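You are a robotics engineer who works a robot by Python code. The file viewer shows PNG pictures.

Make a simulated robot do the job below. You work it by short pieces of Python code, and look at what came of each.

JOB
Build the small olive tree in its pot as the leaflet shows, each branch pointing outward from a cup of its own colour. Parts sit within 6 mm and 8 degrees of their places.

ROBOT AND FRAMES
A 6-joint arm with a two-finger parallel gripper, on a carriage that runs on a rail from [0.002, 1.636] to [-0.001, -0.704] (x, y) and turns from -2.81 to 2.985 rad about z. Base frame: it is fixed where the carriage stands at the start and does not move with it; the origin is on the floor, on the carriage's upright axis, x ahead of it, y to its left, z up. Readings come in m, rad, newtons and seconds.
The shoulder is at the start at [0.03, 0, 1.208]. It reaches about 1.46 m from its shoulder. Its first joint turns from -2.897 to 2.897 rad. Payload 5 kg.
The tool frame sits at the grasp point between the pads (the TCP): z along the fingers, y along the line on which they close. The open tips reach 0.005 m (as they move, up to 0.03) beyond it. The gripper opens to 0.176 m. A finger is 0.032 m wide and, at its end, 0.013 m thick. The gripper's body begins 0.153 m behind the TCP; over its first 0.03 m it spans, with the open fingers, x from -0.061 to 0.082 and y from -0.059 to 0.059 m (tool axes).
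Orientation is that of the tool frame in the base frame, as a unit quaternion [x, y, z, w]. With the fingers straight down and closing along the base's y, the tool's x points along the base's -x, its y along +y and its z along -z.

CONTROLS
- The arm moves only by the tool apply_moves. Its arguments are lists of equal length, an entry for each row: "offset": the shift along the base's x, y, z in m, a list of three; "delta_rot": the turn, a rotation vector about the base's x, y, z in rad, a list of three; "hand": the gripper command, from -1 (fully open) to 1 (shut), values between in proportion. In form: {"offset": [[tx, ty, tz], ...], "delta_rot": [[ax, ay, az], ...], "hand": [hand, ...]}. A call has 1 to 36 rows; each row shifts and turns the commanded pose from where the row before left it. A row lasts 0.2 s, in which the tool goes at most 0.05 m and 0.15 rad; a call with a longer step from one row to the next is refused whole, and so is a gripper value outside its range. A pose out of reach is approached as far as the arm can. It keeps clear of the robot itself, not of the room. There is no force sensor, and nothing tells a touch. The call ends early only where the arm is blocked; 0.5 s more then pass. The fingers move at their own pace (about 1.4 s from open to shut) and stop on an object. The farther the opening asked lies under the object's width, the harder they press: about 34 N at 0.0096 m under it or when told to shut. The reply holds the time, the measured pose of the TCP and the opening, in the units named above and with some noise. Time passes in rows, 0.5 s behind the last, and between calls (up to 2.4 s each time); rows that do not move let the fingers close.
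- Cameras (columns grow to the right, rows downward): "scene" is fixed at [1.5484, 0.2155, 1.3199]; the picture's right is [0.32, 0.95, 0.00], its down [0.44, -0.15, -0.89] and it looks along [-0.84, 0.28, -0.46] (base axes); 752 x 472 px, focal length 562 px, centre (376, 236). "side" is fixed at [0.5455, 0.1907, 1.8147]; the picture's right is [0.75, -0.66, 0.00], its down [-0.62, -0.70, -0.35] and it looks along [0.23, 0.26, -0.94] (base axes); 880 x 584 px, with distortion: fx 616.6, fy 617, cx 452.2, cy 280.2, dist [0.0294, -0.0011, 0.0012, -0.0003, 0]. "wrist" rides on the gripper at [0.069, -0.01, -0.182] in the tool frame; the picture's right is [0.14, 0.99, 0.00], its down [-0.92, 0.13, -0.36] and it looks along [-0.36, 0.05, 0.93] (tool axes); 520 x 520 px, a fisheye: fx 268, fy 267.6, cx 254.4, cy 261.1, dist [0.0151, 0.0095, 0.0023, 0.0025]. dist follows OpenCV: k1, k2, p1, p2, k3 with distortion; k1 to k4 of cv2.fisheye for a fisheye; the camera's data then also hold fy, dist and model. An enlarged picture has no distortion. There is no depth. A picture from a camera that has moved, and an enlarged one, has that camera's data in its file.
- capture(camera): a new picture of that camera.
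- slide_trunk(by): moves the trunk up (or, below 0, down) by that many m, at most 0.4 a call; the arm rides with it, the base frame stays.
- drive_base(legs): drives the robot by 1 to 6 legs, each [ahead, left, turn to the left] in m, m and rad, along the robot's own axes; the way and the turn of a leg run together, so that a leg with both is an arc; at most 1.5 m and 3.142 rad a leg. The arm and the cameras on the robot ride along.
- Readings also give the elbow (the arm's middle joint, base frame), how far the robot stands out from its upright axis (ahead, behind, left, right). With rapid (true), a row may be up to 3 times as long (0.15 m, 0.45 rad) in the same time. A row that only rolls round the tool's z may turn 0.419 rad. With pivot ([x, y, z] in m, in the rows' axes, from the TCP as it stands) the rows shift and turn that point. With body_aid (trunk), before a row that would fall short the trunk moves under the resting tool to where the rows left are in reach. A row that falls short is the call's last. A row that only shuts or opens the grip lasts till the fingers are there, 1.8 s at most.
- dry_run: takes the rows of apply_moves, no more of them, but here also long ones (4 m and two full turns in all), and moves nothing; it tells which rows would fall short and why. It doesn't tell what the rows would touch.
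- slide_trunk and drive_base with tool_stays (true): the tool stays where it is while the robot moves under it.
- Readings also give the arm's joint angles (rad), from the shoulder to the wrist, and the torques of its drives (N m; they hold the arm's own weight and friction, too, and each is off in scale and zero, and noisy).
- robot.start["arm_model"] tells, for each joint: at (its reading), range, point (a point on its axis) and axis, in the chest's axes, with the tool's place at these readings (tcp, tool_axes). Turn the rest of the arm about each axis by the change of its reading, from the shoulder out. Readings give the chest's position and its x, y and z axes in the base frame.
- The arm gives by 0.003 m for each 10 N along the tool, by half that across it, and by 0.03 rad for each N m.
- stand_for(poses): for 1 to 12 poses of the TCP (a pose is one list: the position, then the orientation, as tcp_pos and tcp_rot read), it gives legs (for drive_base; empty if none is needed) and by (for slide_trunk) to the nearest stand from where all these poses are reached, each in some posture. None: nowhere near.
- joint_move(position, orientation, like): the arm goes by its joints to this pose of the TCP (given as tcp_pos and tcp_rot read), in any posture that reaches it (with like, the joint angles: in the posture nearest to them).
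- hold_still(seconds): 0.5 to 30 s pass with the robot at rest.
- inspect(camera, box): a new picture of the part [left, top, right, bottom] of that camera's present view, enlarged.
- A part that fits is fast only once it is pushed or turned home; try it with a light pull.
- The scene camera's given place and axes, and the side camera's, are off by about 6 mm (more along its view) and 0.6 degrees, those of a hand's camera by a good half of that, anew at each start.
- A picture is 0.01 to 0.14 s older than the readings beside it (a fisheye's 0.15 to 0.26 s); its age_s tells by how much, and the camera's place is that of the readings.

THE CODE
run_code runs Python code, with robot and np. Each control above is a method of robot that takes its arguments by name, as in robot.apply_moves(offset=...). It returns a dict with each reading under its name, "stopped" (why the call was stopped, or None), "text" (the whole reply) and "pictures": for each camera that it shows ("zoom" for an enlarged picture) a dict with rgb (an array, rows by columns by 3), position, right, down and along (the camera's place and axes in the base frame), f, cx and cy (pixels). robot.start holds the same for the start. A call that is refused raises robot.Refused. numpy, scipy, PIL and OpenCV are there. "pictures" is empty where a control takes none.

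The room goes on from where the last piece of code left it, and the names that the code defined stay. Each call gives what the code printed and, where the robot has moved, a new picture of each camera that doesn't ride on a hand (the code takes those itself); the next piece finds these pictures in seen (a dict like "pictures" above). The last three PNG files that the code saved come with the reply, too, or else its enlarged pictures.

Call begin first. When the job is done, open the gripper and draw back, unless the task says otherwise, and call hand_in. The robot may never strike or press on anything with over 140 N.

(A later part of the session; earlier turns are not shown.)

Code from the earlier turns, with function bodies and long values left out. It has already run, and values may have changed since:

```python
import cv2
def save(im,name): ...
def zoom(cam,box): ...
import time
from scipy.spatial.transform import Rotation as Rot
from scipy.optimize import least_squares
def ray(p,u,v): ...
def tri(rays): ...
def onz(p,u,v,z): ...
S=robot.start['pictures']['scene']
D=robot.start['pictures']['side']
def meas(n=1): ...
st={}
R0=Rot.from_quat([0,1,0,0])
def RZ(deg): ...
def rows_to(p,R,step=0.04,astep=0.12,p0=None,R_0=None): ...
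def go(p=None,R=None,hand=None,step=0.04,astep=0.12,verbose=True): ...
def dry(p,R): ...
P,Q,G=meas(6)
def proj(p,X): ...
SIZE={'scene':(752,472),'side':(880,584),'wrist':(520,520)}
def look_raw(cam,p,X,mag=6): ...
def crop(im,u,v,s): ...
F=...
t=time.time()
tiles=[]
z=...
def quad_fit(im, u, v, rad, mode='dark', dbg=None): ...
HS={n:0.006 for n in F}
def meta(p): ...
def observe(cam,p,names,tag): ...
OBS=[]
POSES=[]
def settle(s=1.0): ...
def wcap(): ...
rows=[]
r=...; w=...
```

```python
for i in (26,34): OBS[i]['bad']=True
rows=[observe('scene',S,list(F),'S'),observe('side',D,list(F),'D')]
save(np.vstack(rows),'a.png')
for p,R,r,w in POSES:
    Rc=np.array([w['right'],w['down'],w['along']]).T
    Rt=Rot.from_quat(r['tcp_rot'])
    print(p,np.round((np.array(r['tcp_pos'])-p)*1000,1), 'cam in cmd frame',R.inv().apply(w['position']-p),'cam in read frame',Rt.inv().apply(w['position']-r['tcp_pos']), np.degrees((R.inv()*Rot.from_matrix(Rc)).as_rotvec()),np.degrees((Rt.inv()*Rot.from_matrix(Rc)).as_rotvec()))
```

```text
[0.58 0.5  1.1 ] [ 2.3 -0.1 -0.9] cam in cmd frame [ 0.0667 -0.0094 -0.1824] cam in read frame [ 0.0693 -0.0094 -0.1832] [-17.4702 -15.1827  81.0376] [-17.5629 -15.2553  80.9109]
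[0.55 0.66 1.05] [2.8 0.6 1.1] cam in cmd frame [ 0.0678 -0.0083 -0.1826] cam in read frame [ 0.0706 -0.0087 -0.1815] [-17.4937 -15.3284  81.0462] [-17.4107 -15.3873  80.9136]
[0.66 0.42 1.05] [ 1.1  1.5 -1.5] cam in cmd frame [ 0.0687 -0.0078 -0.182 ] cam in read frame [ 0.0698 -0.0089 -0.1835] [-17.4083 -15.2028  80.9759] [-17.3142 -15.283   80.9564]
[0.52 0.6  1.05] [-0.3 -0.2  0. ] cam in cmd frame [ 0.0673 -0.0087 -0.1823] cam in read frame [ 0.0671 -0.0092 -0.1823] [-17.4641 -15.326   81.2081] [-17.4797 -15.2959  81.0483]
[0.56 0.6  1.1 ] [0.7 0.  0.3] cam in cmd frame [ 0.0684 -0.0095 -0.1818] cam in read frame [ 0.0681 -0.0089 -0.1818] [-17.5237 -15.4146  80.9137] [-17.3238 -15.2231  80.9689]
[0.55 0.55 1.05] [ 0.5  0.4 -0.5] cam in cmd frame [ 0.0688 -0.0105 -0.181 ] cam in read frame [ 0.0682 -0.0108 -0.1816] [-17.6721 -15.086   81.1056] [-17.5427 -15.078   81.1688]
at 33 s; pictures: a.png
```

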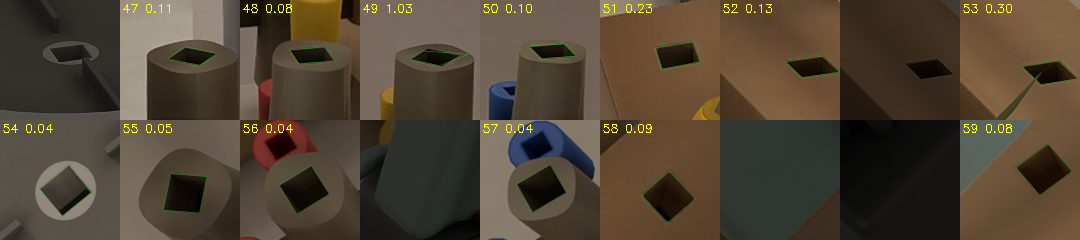

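```python
OBS[49]['bad']=True
CAL={c:np.zeros(6) for c in('wrist','scene','side')}
def corr(p,x):
    Rc=np.array([p['right'],p['down'],p['along']]).T; Rc=Rot.from_matrix(Rc).as_matrix()
    q=dict(p); q['position']=p['position']+Rc@x[:3]; R2=Rc@Rot.from_rotvec(x[3:]).as_matrix()
    q['right'],q['down'],q['along']=R2.T; return q
def BA(sp=0.0005,sr=0.001,verbose=True):
    obs=[o for o in OBS if not o.get('bad')]
    names=sorted({o['n'] for o in obs}); tags=sorted({o['tag'] for o in obs if o['cam']=='wrist'},key=str)
    cams=['wrist','scene','side']
    def unpack(x):
        C={c:x[6*i:6*i+6] for i,c in enumerate(cams)}; k=18
        P={n:x[k+3*i:k+3*i+3] for i,n in enumerate(names)}; k+=3*len(names)
        T={t:x[k+6*i:k+6*i+6] for i,t in enumerate(tags)}
        return C,P,T
    def res(x):
        C,P,T=unpack(x); out=[]
        for o in obs:
            z=corr(o['z'],C[o['cam']]+(T[o['tag']] if o['cam']=='wrist' else 0))
            out+=list((proj(z,P[o['n']])-o['c']-0.5)/0.4)
        for c in cams:
            s=(0.003,0.005) if c=='wrist' else (0.006,0.01)
            out+=list(C[c][:3]/s[0])+list(C[c][3:]/s[1])
        for t in tags: out+=list(T[t][:3]/sp)+list(T[t][3:]/sr)
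        return np.array(out)
    x0=np.concatenate([CAL[c] for c in cams]+[F[n] for n in names]+[np.zeros(6*len(tags))])
    s=least_squares(res,x0,x_scale=0.001,loss='soft_l1',f_scale=2); C,P,T=unpack(s.x)
    rr=res(s.x)[:2*len(obs)].reshape(-1,2)*0.4
    cov=np.linalg.inv(s.jac.T@s.jac); Cs,Ps,Ts=unpack(np.sqrt(np.diag(cov)))
    if verbose:
        print('rms px',np.sqrt((rr**2).mean()),'worst',[(o['cam'],o['tag'],o['n'],np.round(r,1)) for o,r in zip(obs,rr) if np.abs(r).max()>1.2])
        for c in cams: print(c,C[c]*1000,Cs[c]*1000)
        for n in names: print(n,P[n],Ps[n]*1000)
        for t in tags: print(t,T[t]*1000)
    return C,P,T
C,P,T=BA(1e-5,1e-5)
C,P,T=BA()
```

```text
rms px 0.7055478958168305 worst [('wrist', 0, 'b3', array([-0.7, -1.4])), ('wrist', 3, 'trunk', array([-0.1, -1.2])), ('wrist', 4, 'pot', array([2.3, 0.5])), ('wrist', 4, 'trunk', array([1.2, 0.5])), ('wrist', 4, 'red', array([1.9, 0. ])), ('wrist', 4, 'yel', array([1.3, 0.5])), ('wrist', 4, 'b1', array([1.3, 0. ])), ('wrist', 4, 'b2', array([1.8, 0.3])), ('wrist', 4, 'b3', array([1.4, 0.1])), ('wrist', 5, 'trunk', array([-1.4, -0.2])), ('wrist', 5, 'yel', array([-1.1, -1.4])), ('wrist', 5, 'rack', array([0.7, 1.5])), ('wrist', 5, 'b1', array([-0.4, -1.2]))]
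wrist [-3.2216  0.6948 -3.643  -1.0546  1.8161 10.0308] [0.2027 1.1115 2.815  0.5583 0.4721 0.3922]
scene [-5.3989 -6.4763 13.0509 -1.0156 -1.1862 -5.2027] [1.52   3.0999 1.7409 1.4389 1.3437 1.3831]
side [-5.0799  0.9467  8.9442  0.6144 -2.2038  0.1408] [1.1861 1.7066 2.8903 1.3088 1.1436 0.4863]
b1 [0.4908 0.7342 0.7942] [0.1023 0.1269 3.0308]
b2 [0.57   0.7336 0.7946] [0.1092 0.2037 3.0487]
b3 [0.6494 0.7333 0.7942] [0.1259 0.1422 3.0273]
blue [0.4097 0.802  0.8598] [0.1506 0.2039 3.0473]
pot [0.5532 0.503  0.8523] [0.0663 0.0611 3.0195]
rack [0.7906 0.3304 0.7931] [0.231  0.1612 3.0304]
red [0.5414 0.6384 0.8594] [0.0683 0.0761 3.0177]
trunk [0.4181 0.5492 0.8585] [0.1029 0.083  3.0285]
yel [0.4112 0.685  0.8595] [0.1742 0.1904 3.0593]
0 [-0.0008 -0.0037  0.0018  0.0016 -0.0008 -0.0005]
1 [-0.0062  0.0074  0.0011 -0.003  -0.0023 -0.0006]
2 [-0.0018  0.0036  0.0032 -0.0017 -0.0015  0.0007]
3 [ 0.0005 -0.0064 -0.0011  0.0026  0.0002 -0.0002]
4 [ 0.0116  0.0035  0.0001 -0.0016  0.005   0.001 ]
5 [-0.0021 -0.0041 -0.0052  0.0021 -0.0005 -0.0004]
rms px 0.10109076526015963 worst []
wrist [-2.7027  0.036  -2.0078 -0.7619  1.0217  8.2623] [0.3649 1.0388 2.4938 0.7824 1.1207 2.2782]
scene [-0.291  -1.5519  5.662  -0.6042 -5.7149 -2.4399] [2.7474 3.0511 2.9896 1.431  2.3288 1.6814]
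side [-4.0985  0.8666  6.9522 -0.1675 -1.7577 -1.0647] [1.5079 1.7189 2.9681 1.337  1.4584 2.2854]
b1 [0.4902 0.7353 0.7887] [0.5902 0.6382 3.0581]
b2 [0.5703 0.7351 0.7886] [0.5812 0.6433 3.0731]
b3 [0.6502 0.7347 0.7886] [0.6493 0.6716 3.0453]
blue [0.4086 0.8035 0.855 ] [0.7885 0.8457 2.9978]
pot [0.5534 0.5025 0.8487] [0.3773 0.3866 2.9476]
rack [0.7925 0.3293 0.7882] [0.9546 0.9431 3.025 ]
red [0.5414 0.6389 0.8548] [0.4055 0.4196 2.9485]
trunk [0.4174 0.5489 0.8546] [0.488  0.4679 2.9582]
yel [0.4101 0.6856 0.8547] [0.6019 0.5969 2.9849]
0 [ 0.1038 -0.2999  0.6205 -0.0391 -0.691  -0.189 ]
1 [ 0.0893  0.1904 -0.4955  0.1863  0.6573 -0.0275]
2 [-0.4686  0.2381  0.7929 -0.3844 -0.8486  0.8689]
3 [-0.0199 -0.1384 -0.0847  0.5934  0.1936 -0.3358]
4 [ 0.2884 -0.0413  0.0006 -0.1894  0.5701  0.1076]
5 [-0.0938  0.0479 -0.9114 -0.1803  0.1097 -0.1029]
at 33 s; pictures: none, as the robot has not moved
```

```python
for n in P: F[n]=P[n].copy()
for c in C: CAL[c]=C[c].copy()
def RX(d): return Rot.from_euler('x',d,degrees=True)
def RY(d): return Rot.from_euler('y',d,degrees=True)
_zoom=zoom
def cz(cam,z): return corr(z,CAL[cam])
def observe(cam,p,names,tag):
    row=[]; p=cz(cam,p)
    for n in names:
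        X=F[n]; u,v=proj(p,X); W,H=SIZE[cam]; vis=np.zeros((120,120,3),np.uint8)
        ok=(20<u<W-20 and 20<v<H-20)
        if cam=='wrist': ok=ok and np.hypot(u-254,v-261)<215 and v<335+0.12*u
        if ok:
            z=look_raw(cam,p,X); zc=cz(cam,z); u,v=proj(zc,X); rad=HS[n]*z['f']/((X-z['position'])@z['along'])
            o=quad_fit(z['rgb'],u,v,rad,'ring' if n=='pot' else 'dark')
            if o is not None and o['res']<0.35 and np.hypot(*(o['c']-[u,v]))<rad:
                OBS.append(dict(cam=cam,tag=tag,n=n,z=meta(z),c=o['c'],q=o['q'],res=o['res'],tcp=st['last']['tcp_pos'],rot=st['last']['tcp_rot'])); vis=o['vis']
                cv2.putText(vis,'%d %.2f'%(len(OBS)-1,o['res']),(2,12),0,0.4,(255,255,0))
            else: vis=cv2.resize(crop(z['rgb'],u,v,60),(120,120))//2
        row.append(vis)
    return np.hstack(row)
rows=[]
for i,(p,R) in enumerate([([0.55,0.45,1.03],RX(40)*RZ(-60)*R0),([0.55,0.45,1.03],RX(40)*R0),([0.62,0.55,1.05],RY(35)*R0),([0.52,0.55,1.05],RY(-20)*RZ(30)*R0),([0.55,0.45,1.03],RX(30)*RZ(90)*R0)]):
    t=dry(p,R)
    if t!='every row is in reach': print(t); continue
    go(p,R); r=settle(1.5); w=wcap(); POSES.append((np.array(p),R,r,meta(w)))
    rows.append(observe('wrist',w,list(F),i+6))
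save(np.vstack(rows),'a.png')
C,P,T=BA(0.0006,0.001)
```

```text
at [0.5516, 0.4509, 1.0303] err mm [1.6 0.9 0.3] rot err deg [ 0.36 -0.07  0.01] gap 0.1761 q [-0.426, 0.588, 0.0, 2.274, 1.653, 0.63, -0.087]
at [0.5514, 0.451, 1.0293] err mm [ 1.4  1.  -0.7] rot err deg [ 0.13 -0.22 -0.08] gap 0.1761 q [-0.426, 0.588, 0.0, 2.272, 1.649, 0.628, -1.133]
at [0.6215, 0.5498, 1.0504] err mm [ 1.5 -0.2  0.4] rot err deg [ 0.  -0.2  0. ] gap 0.1761 q [-0.614, 0.929, 0.0, 1.265, 0.333, 1.471, 0.49]
at [0.5232, 0.5514, 1.0493] err mm [ 3.2  1.4 -0.7] rot err deg [ 0.31  1.35 -0.46] gap 0.1761 q [-0.96, 0.555, 0.0, 2.014, -0.63, 0.459, 0.998]
would fall short: row 1, 2, 3 (row 1: the arm would meet the robot's body; short by 0.035 m and 0.367 rad; another posture of the arm reaches the last pose; with body_aid the robot looks for a place from which the rows are in reach)
rms px 0.1226901005184781 worst []
wrist [-2.5347  0.8518 -3.6849 -0.7959  1.7314  6.483 ] [0.3345 0.4129 1.0063 0.5935 0.6257 1.1458]
scene [ 2.3123 -3.4865  5.6302 -0.4569 -7.5751 -3.3522] [1.5707 1.5444 3.0154 1.1453 1.3215 1.0717]
side [-3.5981 -0.4571  5.9465 -0.1262 -2.9616 -2.9038] [1.2604 1.248  2.4427 1.1853 1.0952 1.1715]
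b1 [0.4898 0.7356 0.7909] [0.4205 0.6287 0.8818]
b2 [0.5697 0.7355 0.7909] [0.406  0.6325 0.8937]
b3 [0.6495 0.7353 0.7908] [0.4937 0.6377 0.8856]
blue [0.408  0.8036 0.8571] [0.5669 0.7891 0.8157]
pot [0.5534 0.503  0.8508] [0.3417 0.3763 0.7485]
rack [0.7927 0.3304 0.7904] [0.8098 0.7386 0.9041]
red [0.5411 0.6392 0.857 ] [0.3453 0.4291 0.7579]
trunk [0.4174 0.5491 0.8569] [0.4621 0.3817 0.7549]
yel [0.4098 0.6857 0.8569] [0.5044 0.5258 0.7837]
0 [ 0.2305 -0.3589  0.5877  0.0313 -0.3895 -0.2327]
1 [ 0.1267 -0.0361 -0.7228  0.5109  0.9264 -0.1083]
2 [-0.2333  0.3202  0.8461 -0.2935 -0.3596  0.859 ]
3 [-0.1706  0.0283 -0.0818  0.2932  0.266  -0.4647]
4 [ 0.3657  0.0196 -0.0145 -0.2951  0.7835  0.0236]
5 [-0.3106 -0.3372 -1.1886  0.161  -0.0126 -0.3171]
6 [ 0.117   1.4817 -1.8093 -0.3989  0.0252 -0.9306]
7 [-0.0359 -0.0686  0.3102 -0.1966 -0.3407  0.4132]
8 [-0.1917 -0.5028  0.0211  0.3771  0.1802  0.9126]
9 [ 0.0117 -0.0193  1.3386 -0.2112 -0.9877  0.1189]
at 49 s; pictures: scene, side, a.png
```

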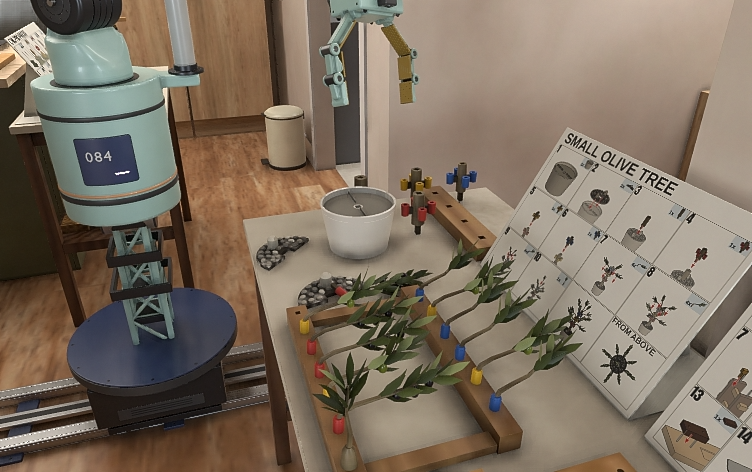

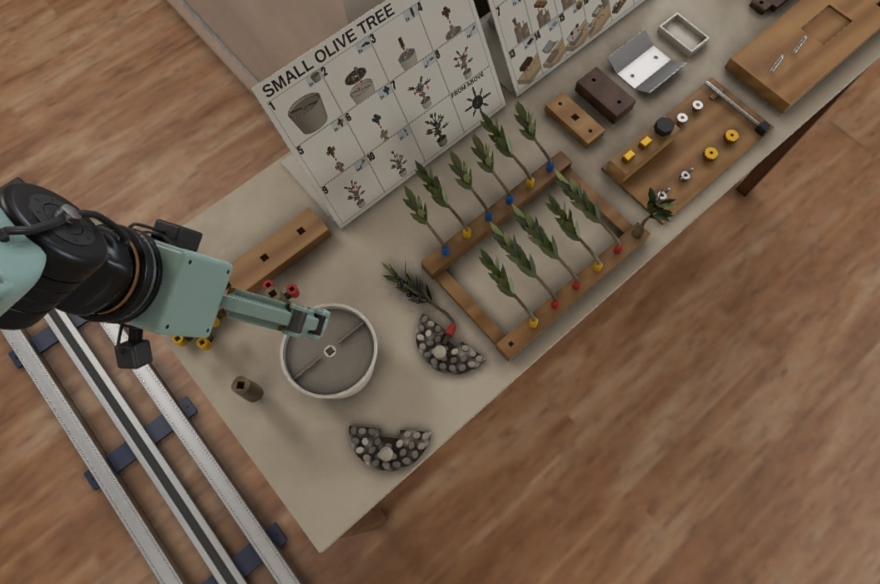

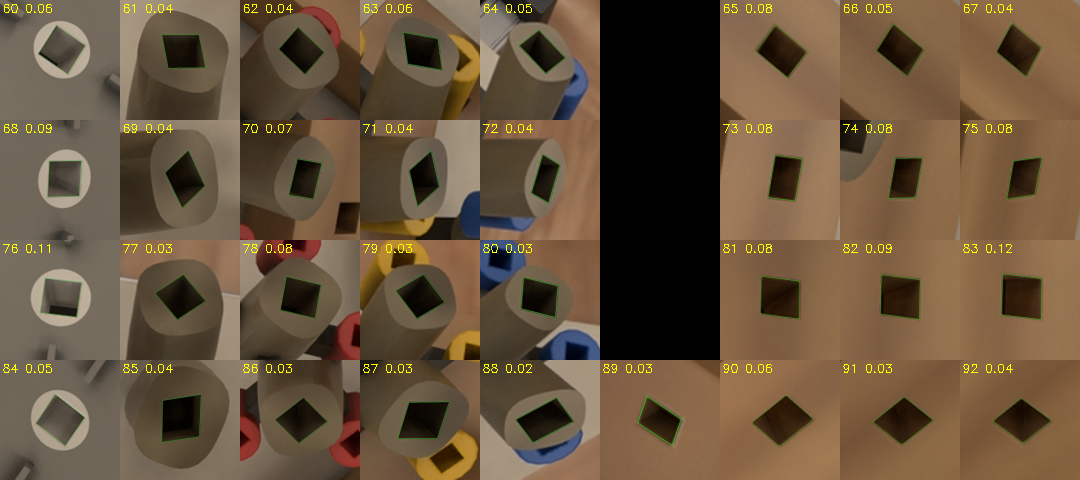

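```python
for n in P: F[n]=P[n].copy()
for c in C: CAL[c]=C[c].copy()
TT=T
def sq_from(z,q,zz):
    Pq=np.array([onz(z,u+0.5,v+0.5,zz) for u,v in q])[:,:2]
    e=np.roll(Pq,-1,0)-Pq; L=np.linalg.norm(e,axis=1); a=np.arctan2(e[:,1],e[:,0])
    ang=np.degrees(np.angle(np.exp(4j*a).sum())/4)
    return Pq.mean(0),L.mean(),ang
for n in F:
    out=[]
    for o in OBS:
        if o['n']==n and not o.get('bad') and o['cam']!='scene':
            z=corr(o['z'],CAL[o['cam']]+(TT[o['tag']] if o['cam']=='wrist' else 0)); c,L,a=sq_from(z,o['q'],F[n][2]); out.append((L*1000,a))
    out=np.array(out); print(n,F[n],np.median(out,0),out.std(0))
def look(cam,X,mag=6,p=None):
    if p is None: p={'scene':S,'side':D}[cam] if cam!='wrist' else wcap()
    return cz(cam,look_raw(cam,cz(cam,p),X,mag))
zr=look('scene',F['red']-[0,0,0.045]); save(cv2.resize(zr['rgb'],None,fx=2,fy=2,interpolation=cv2.INTER_CUBIC),'a.png')
zb=look('scene',F['blue']-[0,0.03,0.045]); save(cv2.resize(zb['rgb'],None,fx=2,fy=2,interpolation=cv2.INTER_CUBIC),'b.png')
zl=look('side',[0.73,0.49,0.78]); save(zl['rgb'],'c.png')
```

```text
pot [0.5534 0.503  0.8508] [11.5361  0.2858] [0.0138 0.087 ]
trunk [0.4174 0.5491 0.8569] [11.4765 44.2556] [0.0181 0.0698]
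red [0.5411 0.6392 0.857 ] [11.4626 -6.2562] [0.0156 0.0697]
yel [0.4098 0.6857 0.8569] [11.425  39.2665] [0.0325 0.0638]
blue [0.408  0.8036 0.8571] [11.3999 -6.0763] [0.0473 0.1014]
rack [0.7927 0.3304 0.7904] [ 7.8602 -0.203 ] [0.0388 0.1138]
b1 [0.4898 0.7356 0.7909] [12.8466 -0.2782] [0.0687 0.2877]
b2 [0.5697 0.7355 0.7909] [12.7427 -0.0542] [0.0182 0.1199]
b3 [0.6495 0.7353 0.7908] [12.8029 -0.122 ] [0.0339 0.0426]
at 49 s; pictures: a.png, b.png, c.png
```

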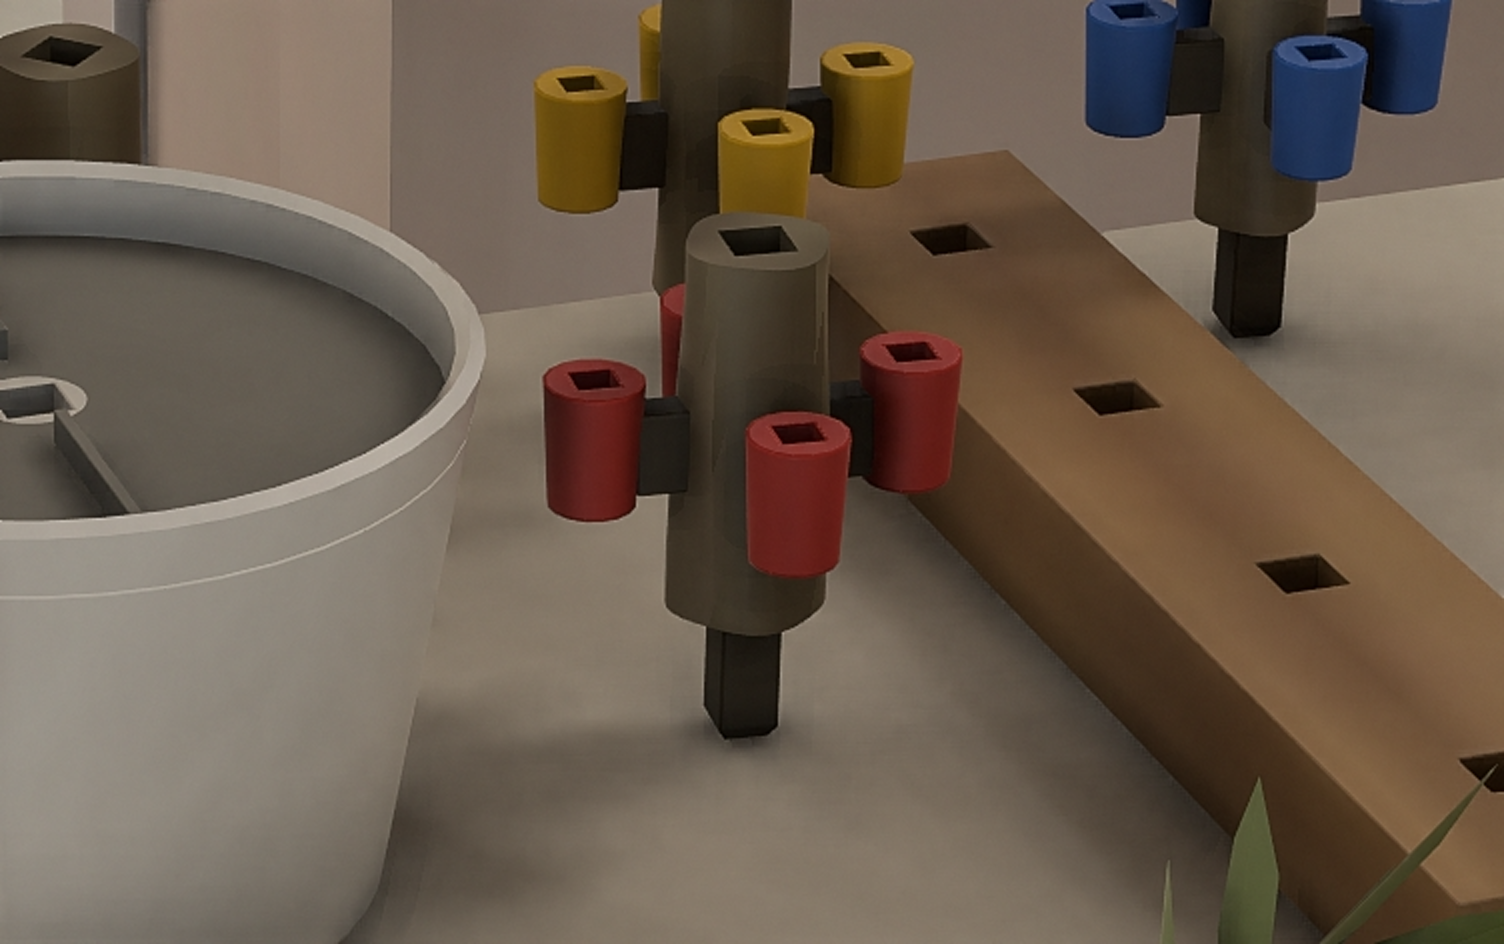

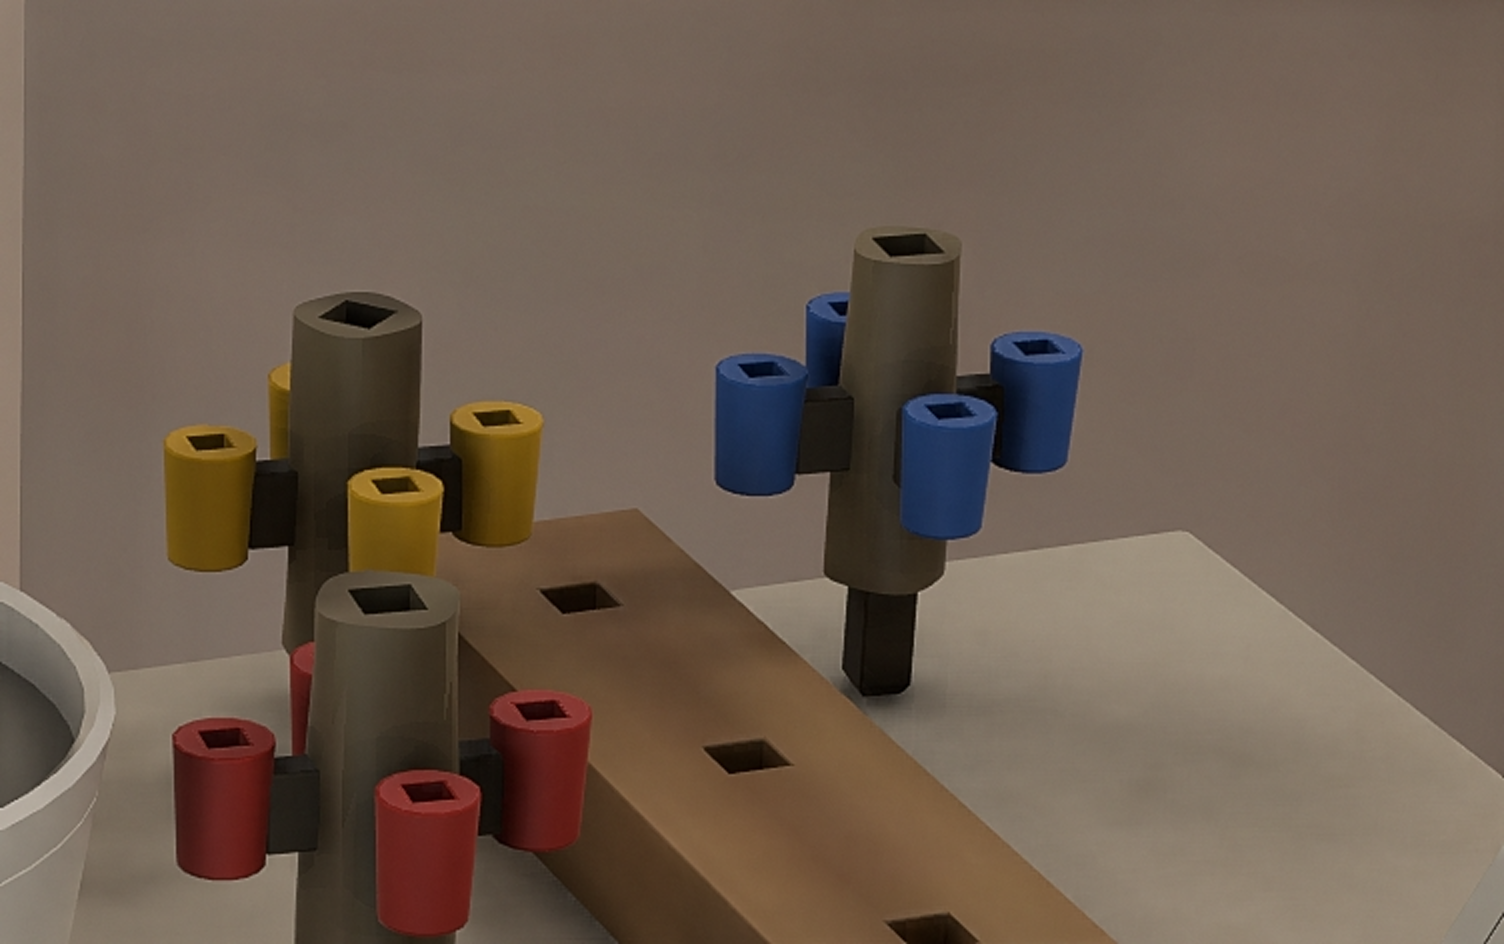

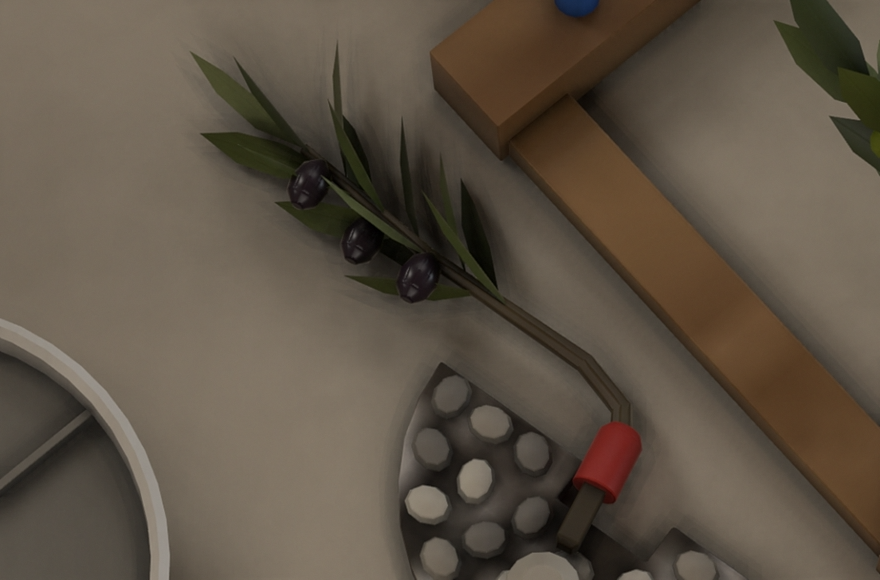

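```python
def grip(h,n=1):
    st['hand']=float(h)
    r=robot.apply_moves(offset=[[0,0,0]]*n,delta_rot=[[0,0,0]]*n,hand=[float(h)]*n); st['last']=r
    if r['stopped']: print('STOPPED',r['text'])
    return r
def hgap(g): return 1-2*g/0.176
go([0.62,0.47,1.03],RZ(-15.3)*R0); 
ims=[]
def toolgrid(z,p,R,plane='yz'):
    im=z['rgb'].copy()
    for a in np.arange(-0.08,0.081,0.02):
        for b in np.arange(-0.2,0.041,0.02):
            X=p+R.apply([0,a,b] if plane=='yz' else [a,0,b]); u,v=proj(z,X)
            cv2.circle(im,(int(u),int(v)),3 if abs(a)+abs(b)<1e-6 else 1,(255,0,0),-1)
    return im
for g in (0.04,0.016):
    r=grip(hgap(g)); r=settle(1); print(g,r['finger_gap'],r['tcp_pos'])
    z=look('scene',st['p']+[0,0,0.07],3); ims.append(toolgrid(z,st['p'],st['R'])[:,126:626])
    if g==0.016: w=wcap(); save(cv2.resize(w['rgb'],None,fx=2,fy=2,interpolation=cv2.INTER_CUBIC),'b.png')
go(R=RZ(-15.3+90)*R0); settle(1)
z=look('scene',st['p']+[0,0,0.07],3); ims.append(toolgrid(z,st['p'],st['R'],'xz')[:,126:626])
save(np.hstack(ims),'a.png')
```

```text
at [0.6226, 0.471, 1.0288] err mm [ 2.6  1.  -1.2] rot err deg [ 0.96  1.14 -0.57] gap 0.1757 q [-0.661, 0.648, 0.0, 1.813, 0.042, 0.688, 0.906]
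0.04 0.0398 [0.6225, 0.4713, 1.029]
0.016 0.0153 [0.6225, 0.4713, 1.029]
at [0.623, 0.4709, 1.0285] err mm [ 3.   0.9 -1.5] rot err deg [-1.18  0.98 -0.39] gap 0.0153 q [-0.674, 0.654, 0.0, 1.798, -0.005, 0.714, -0.618]
at 59 s; pictures: scene, side, b.png, a.png
```

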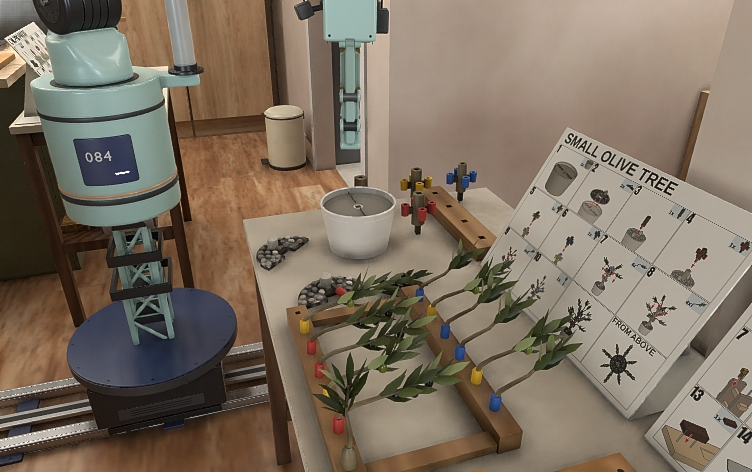

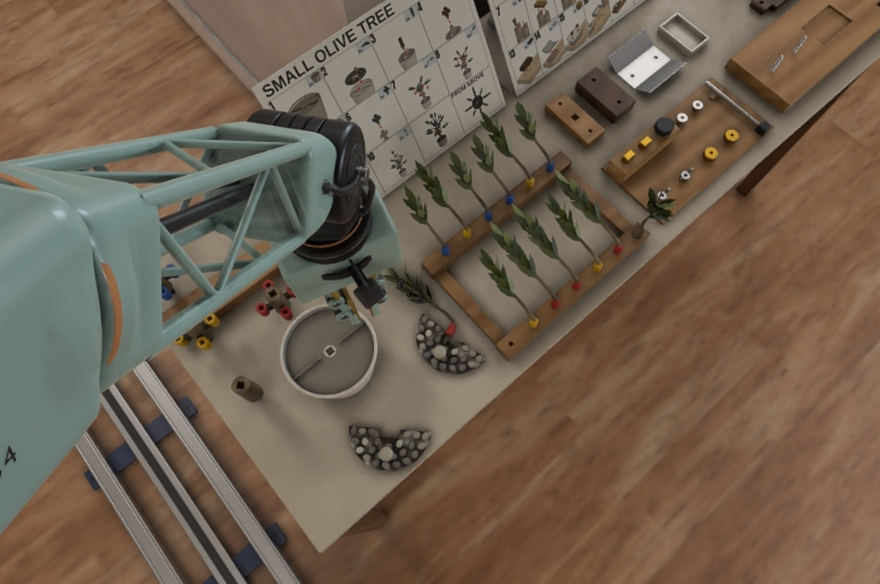

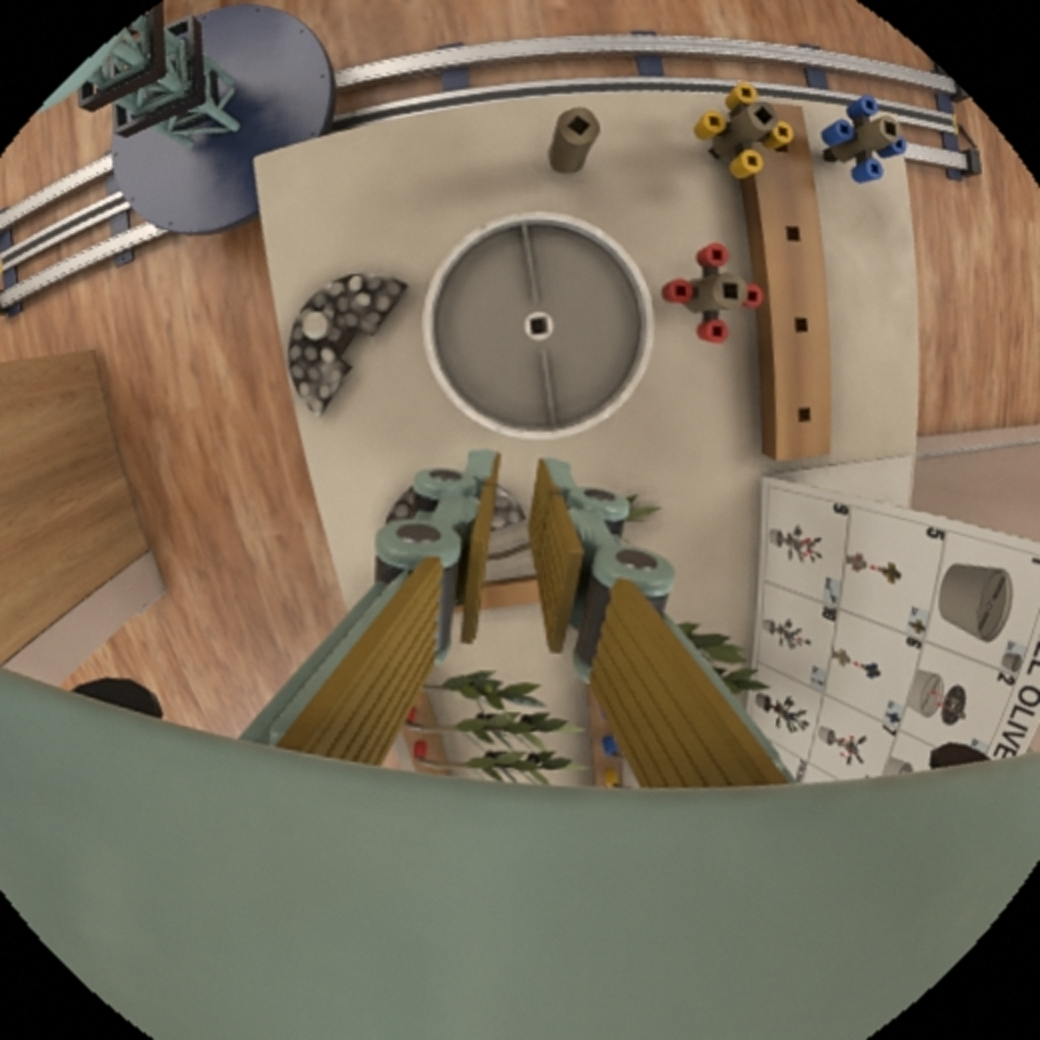

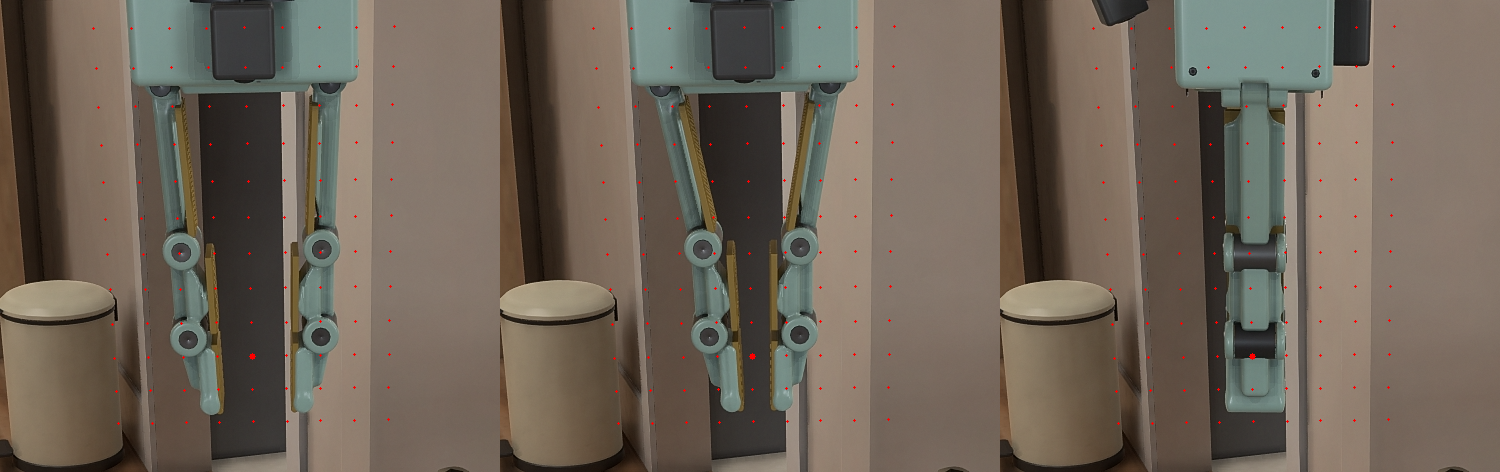

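```python
ps=[];rs=[]
for p,R,r,w in POSES:
    Rc=Rot.from_matrix(np.array([w['right'],w['down'],w['along']]).T); Rt=Rot.from_quat(r['tcp_rot'])
    ps.append(Rt.inv().apply(w['position']-r['tcp_pos'])); rs.append((Rt.inv()*Rc).as_quat())
ps=np.array(ps); print(ps.mean(0),ps.std(0)); Rn=Rot.from_quat(rs).mean(); print(np.degrees((Rot.from_quat(rs)*Rn.inv()).as_rotvec()).std(0))
Pn=ps.mean(0)
PC=Pn+Rn.apply(CAL['wrist'][:3]); RC=Rn*Rot.from_rotvec(CAL['wrist'][3:])   # true camera in tool
def camR(p): return Rot.from_matrix(np.array([p['right'],p['down'],p['along']]).T)
def tool_of(pc):
    Rt=camR(pc)*RC.inv(); return pc['position']-Rt.apply(PC),Rt
def setpose(z,p,R):
    q=dict(z); q['position']=p+R.apply(PC); q['right'],q['down'],q['along']=(R*RC).as_matrix().T; return q
def est():
    # fused pose from the reading and the camera's data
    r=st['last']; w=cz('wrist',wcap()); p,R=tool_of(w)
    R2=Rot.from_quat([R.as_quat(),r['tcp_rot']]).mean(weights=[2,1])
    return (p+np.array(r['tcp_pos']))/2,R2,w
MARK={n:dict(X=F[n],hs=HS[n],mode='ring' if n=='pot' else 'dark') for n in F}
def inview(w,X):
    u,v=proj(w,X); return 20<u<500 and 20<v<500 and np.hypot(u-254,v-261)<215 and v<335+0.12*u
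def locate(names=None,verbose=True,show=None):
    p0,R_0,w=est(); w=setpose(w,p0,R_0); obs=[]; vis=[]
    for n in (names or MARK):
        m=MARK[n]; X=m['X']
        if not inview(w,X): continue
        z=setpose(look_raw('wrist',w,X),p0,R_0); u,v=proj(z,X); dep=(X-z['position'])@z['along']; rad=m['hs']*z['f']/dep
        o=quad_fit(z['rgb'],u,v,rad,m['mode'])
        if o is None or o['res']>0.35 or np.hypot(*(o['c']-[u,v]))>max(rad*0.9,0.004*z['f']/dep): continue
        c,L,a=sq_from(z,o['q'],X[2])
        if abs(L/2/m['hs']-1)>0.15: continue
        obs.append((n,meta(z),o['c']+0.5,X)); vis.append(o['vis'])
    def res(x):
        p=p0+x[:3]; R=Rot.from_rotvec(x[3:])*R_0
        return np.concatenate([(proj(setpose(z,p,R),X)-c)/0.3 for n,z,c,X in obs]+[x[:3]/0.0006,x[3:]/0.001])
    s=least_squares(res,np.zeros(6),x_scale=0.001,loss='soft_l1',f_scale=2)
    p=p0+s.x[:3]; R=Rot.from_rotvec(s.x[3:])*R_0
    if verbose: print(' located',p,'vs cmd mm',np.round((p-st['p'])*1000,2),'deg',np.round(np.degrees((R*st['R'].inv()).as_rotvec()),2),'| shift',np.round(s.x*1000,1),[o[0] for o in obs],'maxres',np.round(np.abs(s.fun[:-6]).max()*0.3,2) if obs else None)
    if show and vis: save(np.hstack(vis),show)
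    return p,R
go([0.6,0.52,1.02],R0); settle(1)
NM=['pot','trunk','red','b2','b3']
locate(NM)
settle(2); locate(NM)
for d in ([0.0005,0,0],[0.0005,0,0],[-0.0005,0,0],[0,0.0005,0],[0,0.0005,0],[0,-0.001,0],[0,0,-0.01]):
    go(st['p']+d); settle(1); locate(NM)
```

```text
[ 0.0691 -0.0094 -0.1821] [0.0011 0.0008 0.0013]
[0.0952 0.0688 0.0975]
at [0.6036, 0.5204, 1.0211] err mm [3.6 0.4 1.1] rot err deg [ 0.46  1.38 -0.34] gap 0.0153 q [-0.728, 0.679, 0.0, 1.766, 0.033, 0.71, 0.71]
 located [0.6027 0.5208 1.021 ] vs cmd mm [2.71 0.85 1.03] deg [ 0.54  1.36 -0.32] | shift [-0.1  0.6 -0.1  0.7 -0.1 -0.4] ['pot', 'trunk', 'red', 'b2', 'b3'] maxres 0.31
 located [0.6027 0.5209 1.021 ] vs cmd mm [2.7  0.85 0.97] deg [ 0.54  1.36 -0.32] | shift [-0.1  0.7 -0.1  0.7 -0.  -0.4] ['pot', 'trunk', 'red', 'b2', 'b3'] maxres 0.3
at [0.6033, 0.5203, 1.0212] err mm [2.8 0.3 1.2] rot err deg [ 0.46  1.26 -0.46] gap 0.0153 q [-0.728, 0.677, 0.0, 1.768, 0.035, 0.709, 0.705]
 located [0.6027 0.5209 1.021 ] vs cmd mm [2.2  0.87 1.02] deg [ 0.54  1.36 -0.32] | shift [-0.1  0.6 -0.1  0.7 -0.1 -0.4] ['pot', 'trunk', 'red', 'b2', 'b3'] maxres 0.3
at [0.6055, 0.5201, 1.0206] err mm [4.5 0.1 0.6] rot err deg [ 0.46  1.26 -0.46] gap 0.0153 q [-0.726, 0.679, 0.0, 1.766, 0.035, 0.709, 0.703]
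 located [0.6038 0.5206 1.021 ] vs cmd mm [2.83 0.56 0.98] deg [ 0.54  1.41 -0.32] | shift [-0.4  0.2  0.1  0.4  0.7  0.4] ['pot', 'trunk', 'red', 'b2', 'b3'] maxres 0.25
at [0.604, 0.5209, 1.0215] err mm [3.5 0.9 1.5] rot err deg [ 0.46  1.26 -0.46] gap 0.0153 q [-0.728, 0.677, 0.0, 1.768, 0.037, 0.709, 0.705]
 located [0.6028 0.5207 1.0209] vs cmd mm [2.33 0.74 0.95] deg [ 0.57  1.4  -0.34] | shift [-0.2 -0.5 -0.1 -0.1  0.5  0.5] ['pot', 'trunk', 'red', 'b2', 'b3'] maxres 0.24
at [0.6033, 0.5203, 1.0189] err mm [ 2.8 -0.2 -1.1] rot err deg [ 0.46  1.26 -0.46] gap 0.0153 q [-0.728, 0.679, 0.0, 1.768, 0.037, 0.707, 0.705]
 located [0.6028 0.5206 1.0199] vs cmd mm [ 2.26  0.1  -0.09] deg [ 0.6   1.39 -0.35] | shift [-0.2  0.3  0.2  0.6  0.8  1.5] ['pot', 'trunk', 'red', 'b2', 'b3'] maxres 0.34
at [0.6036, 0.521, 1.0201] err mm [3.1 0.  0.1] rot err deg [ 0.46  1.26 -0.46] gap 0.0153 q [-0.728, 0.681, 0.0, 1.766, 0.035, 0.709, 0.705]
 located [0.6031 0.5213 1.0201] vs cmd mm [2.64 0.28 0.06] deg [ 0.56  1.41 -0.33] | shift [-0.5  0.5 -0.  -0.   1.2  1.8] ['pot', 'trunk', 'red', 'b2', 'b3'] maxres 0.24
at [0.6041, 0.5206, 1.0196] err mm [ 3.6  0.6 -0.4] rot err deg [ 0.46  1.26 -0.46] gap 0.0153 q [-0.728, 0.679, 0.0, 1.766, 0.035, 0.709, 0.705]
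 located [0.6031 0.5213 1.02  ] vs cmd mm [2.64 1.26 0.02] deg [ 0.56  1.41 -0.33] | shift [-0.5  0.6  0.  -0.   1.2  1.8] ['pot', 'trunk', 'red', 'b2', 'b3'] maxres 0.24
at [0.6024, 0.5214, 1.0112] err mm [1.9 1.4 1.2] rot err deg [ 0.46  1.26 -0.46] gap 0.0153 q [-0.728, 0.689, 0.0, 1.772, 0.037, 0.693, 0.703]
 located [0.6028 0.5206 1.0102] vs cmd mm [2.29 0.65 0.19] deg [ 0.57  1.37 -0.34] | shift [ 0.6 -0.5  0.3 -0.1  0.5  1.2] ['pot', 'trunk', 'red', 'b2', 'b3'] maxres 0.15
at 75 s; pictures: scene, side, 287_zoom.png, 288_zoom.png, 289_zoom.png
```

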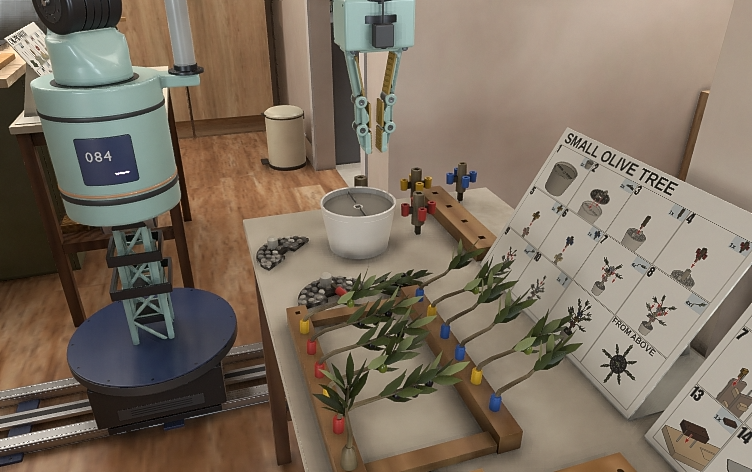

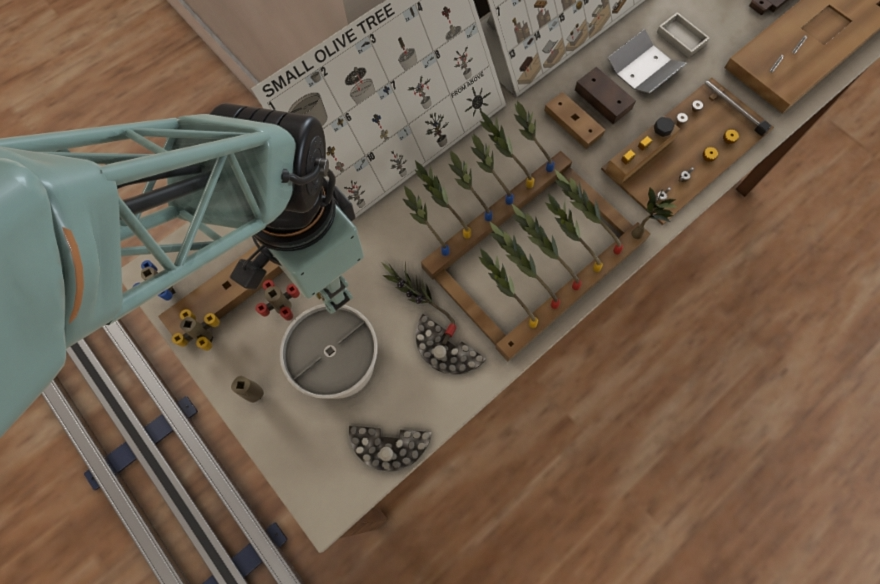

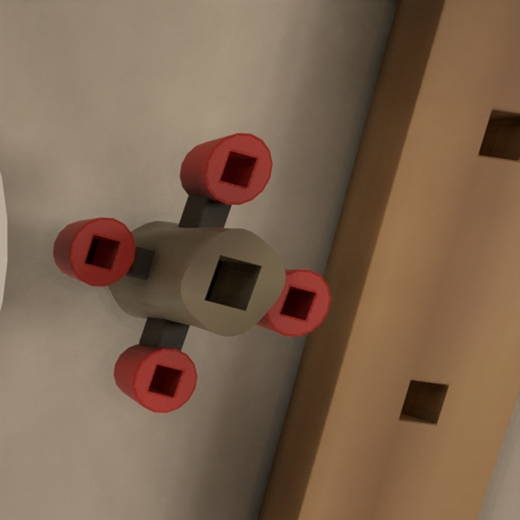

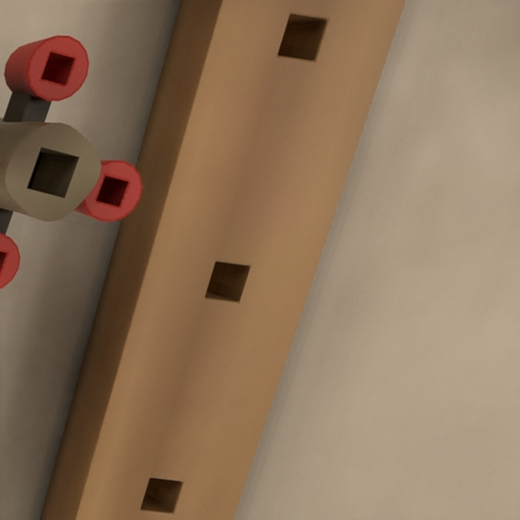

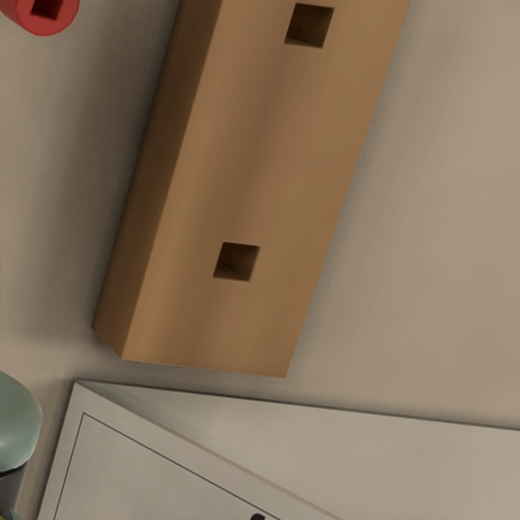

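```python
def sync(p,R): st['p']=np.array(p); st['R']=R
def goto(p,R=None,hand=None,step=0.04,astep=0.12,tol=0.0013,atol=0.25,iters=3,verbose=True):
    p=np.array(p,float); R=st['R'] if R is None else R
    for i in range(iters):
        go(p,R,hand,step,astep,verbose=False); settle(1.0); pe,Re,w=est()
        e=pe-p; a=np.degrees((Re*R.inv()).as_rotvec())
        if np.linalg.norm(e)<tol*1.5 and np.abs(e).max()<tol and np.linalg.norm(a)<atol: break
        if i<iters-1: sync(pe,Re)
    if verbose: print('goto',p,'err mm',np.round(e*1000,1),'deg',np.round(a,2),'n',i+1,'gap',st['last']['finger_gap'],'q',st['last']['joint angles'])
    return pe,Re
def up2(im,k=2): return cv2.resize(im,None,fx=k,fy=k,interpolation=cv2.INTER_CUBIC)
def bright(im,g=0.7): return (255*(im/255.)**g).astype(np.uint8)
def wlook(X,mag,pose):
    w=setpose(wcap(),*pose); return setpose(look_raw('wrist',w,X,mag),*pose)
grip(hgap(0.10))
goto([0.76,0.45,0.95],R0); pose=locate()
V1=wlook([0.72,0.46,0.77],2.0,pose); V1b=wlook([0.725,0.42,0.775],5,pose)
save(up2(bright(V1['rgb'])),'a.png'); save(up2(bright(V1b['rgb'])),'b.png')
goto([0.68,0.42,0.93],RY(25)*RZ(-130)*R0); pose=locate()
V2=wlook([0.72,0.46,0.77],2.0,pose); V2b=wlook([0.725,0.42,0.775],5,pose)
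save(np.hstack([up2(bright(V2['rgb']),1.6),up2(bright(V2b['rgb']),1.6)]),'c.png')
```

```text
goto [0.76 0.45 0.95] err mm [ 0.9 -1.5 -0.8] deg [ 0.02 -0.04  0.19] n 3 gap 0.0996 q [-0.55, 0.841, 0.0, 1.583, 0.0, 0.716, 0.546]
 located [0.7609 0.4485 0.9492] vs cmd mm [ 0.88 -1.48 -0.77] deg [ 0.02 -0.04  0.19] | shift [0. 0. 0. 0. 0. 0.] [] maxres None
goto [0.68 0.42 0.93] err mm [ 0.  -0.3  0.8] deg [-0.24  0.1  -0.22] n 3 gap 0.0996 q [-0.487, 0.941, 0.0, 1.478, 0.22, 1.126, 2.625]
 located [0.6784 0.4198 0.931 ] vs cmd mm [-1.58 -0.17  1.  ] deg [-0.2   0.09 -0.25] | shift [-1.6  0.1  0.2  0.6 -0.2 -0.5] ['pot', 'trunk', 'red', 'rack'] maxres 0.26
at 91 s; pictures: scene, side, a.png, b.png, c.png
```

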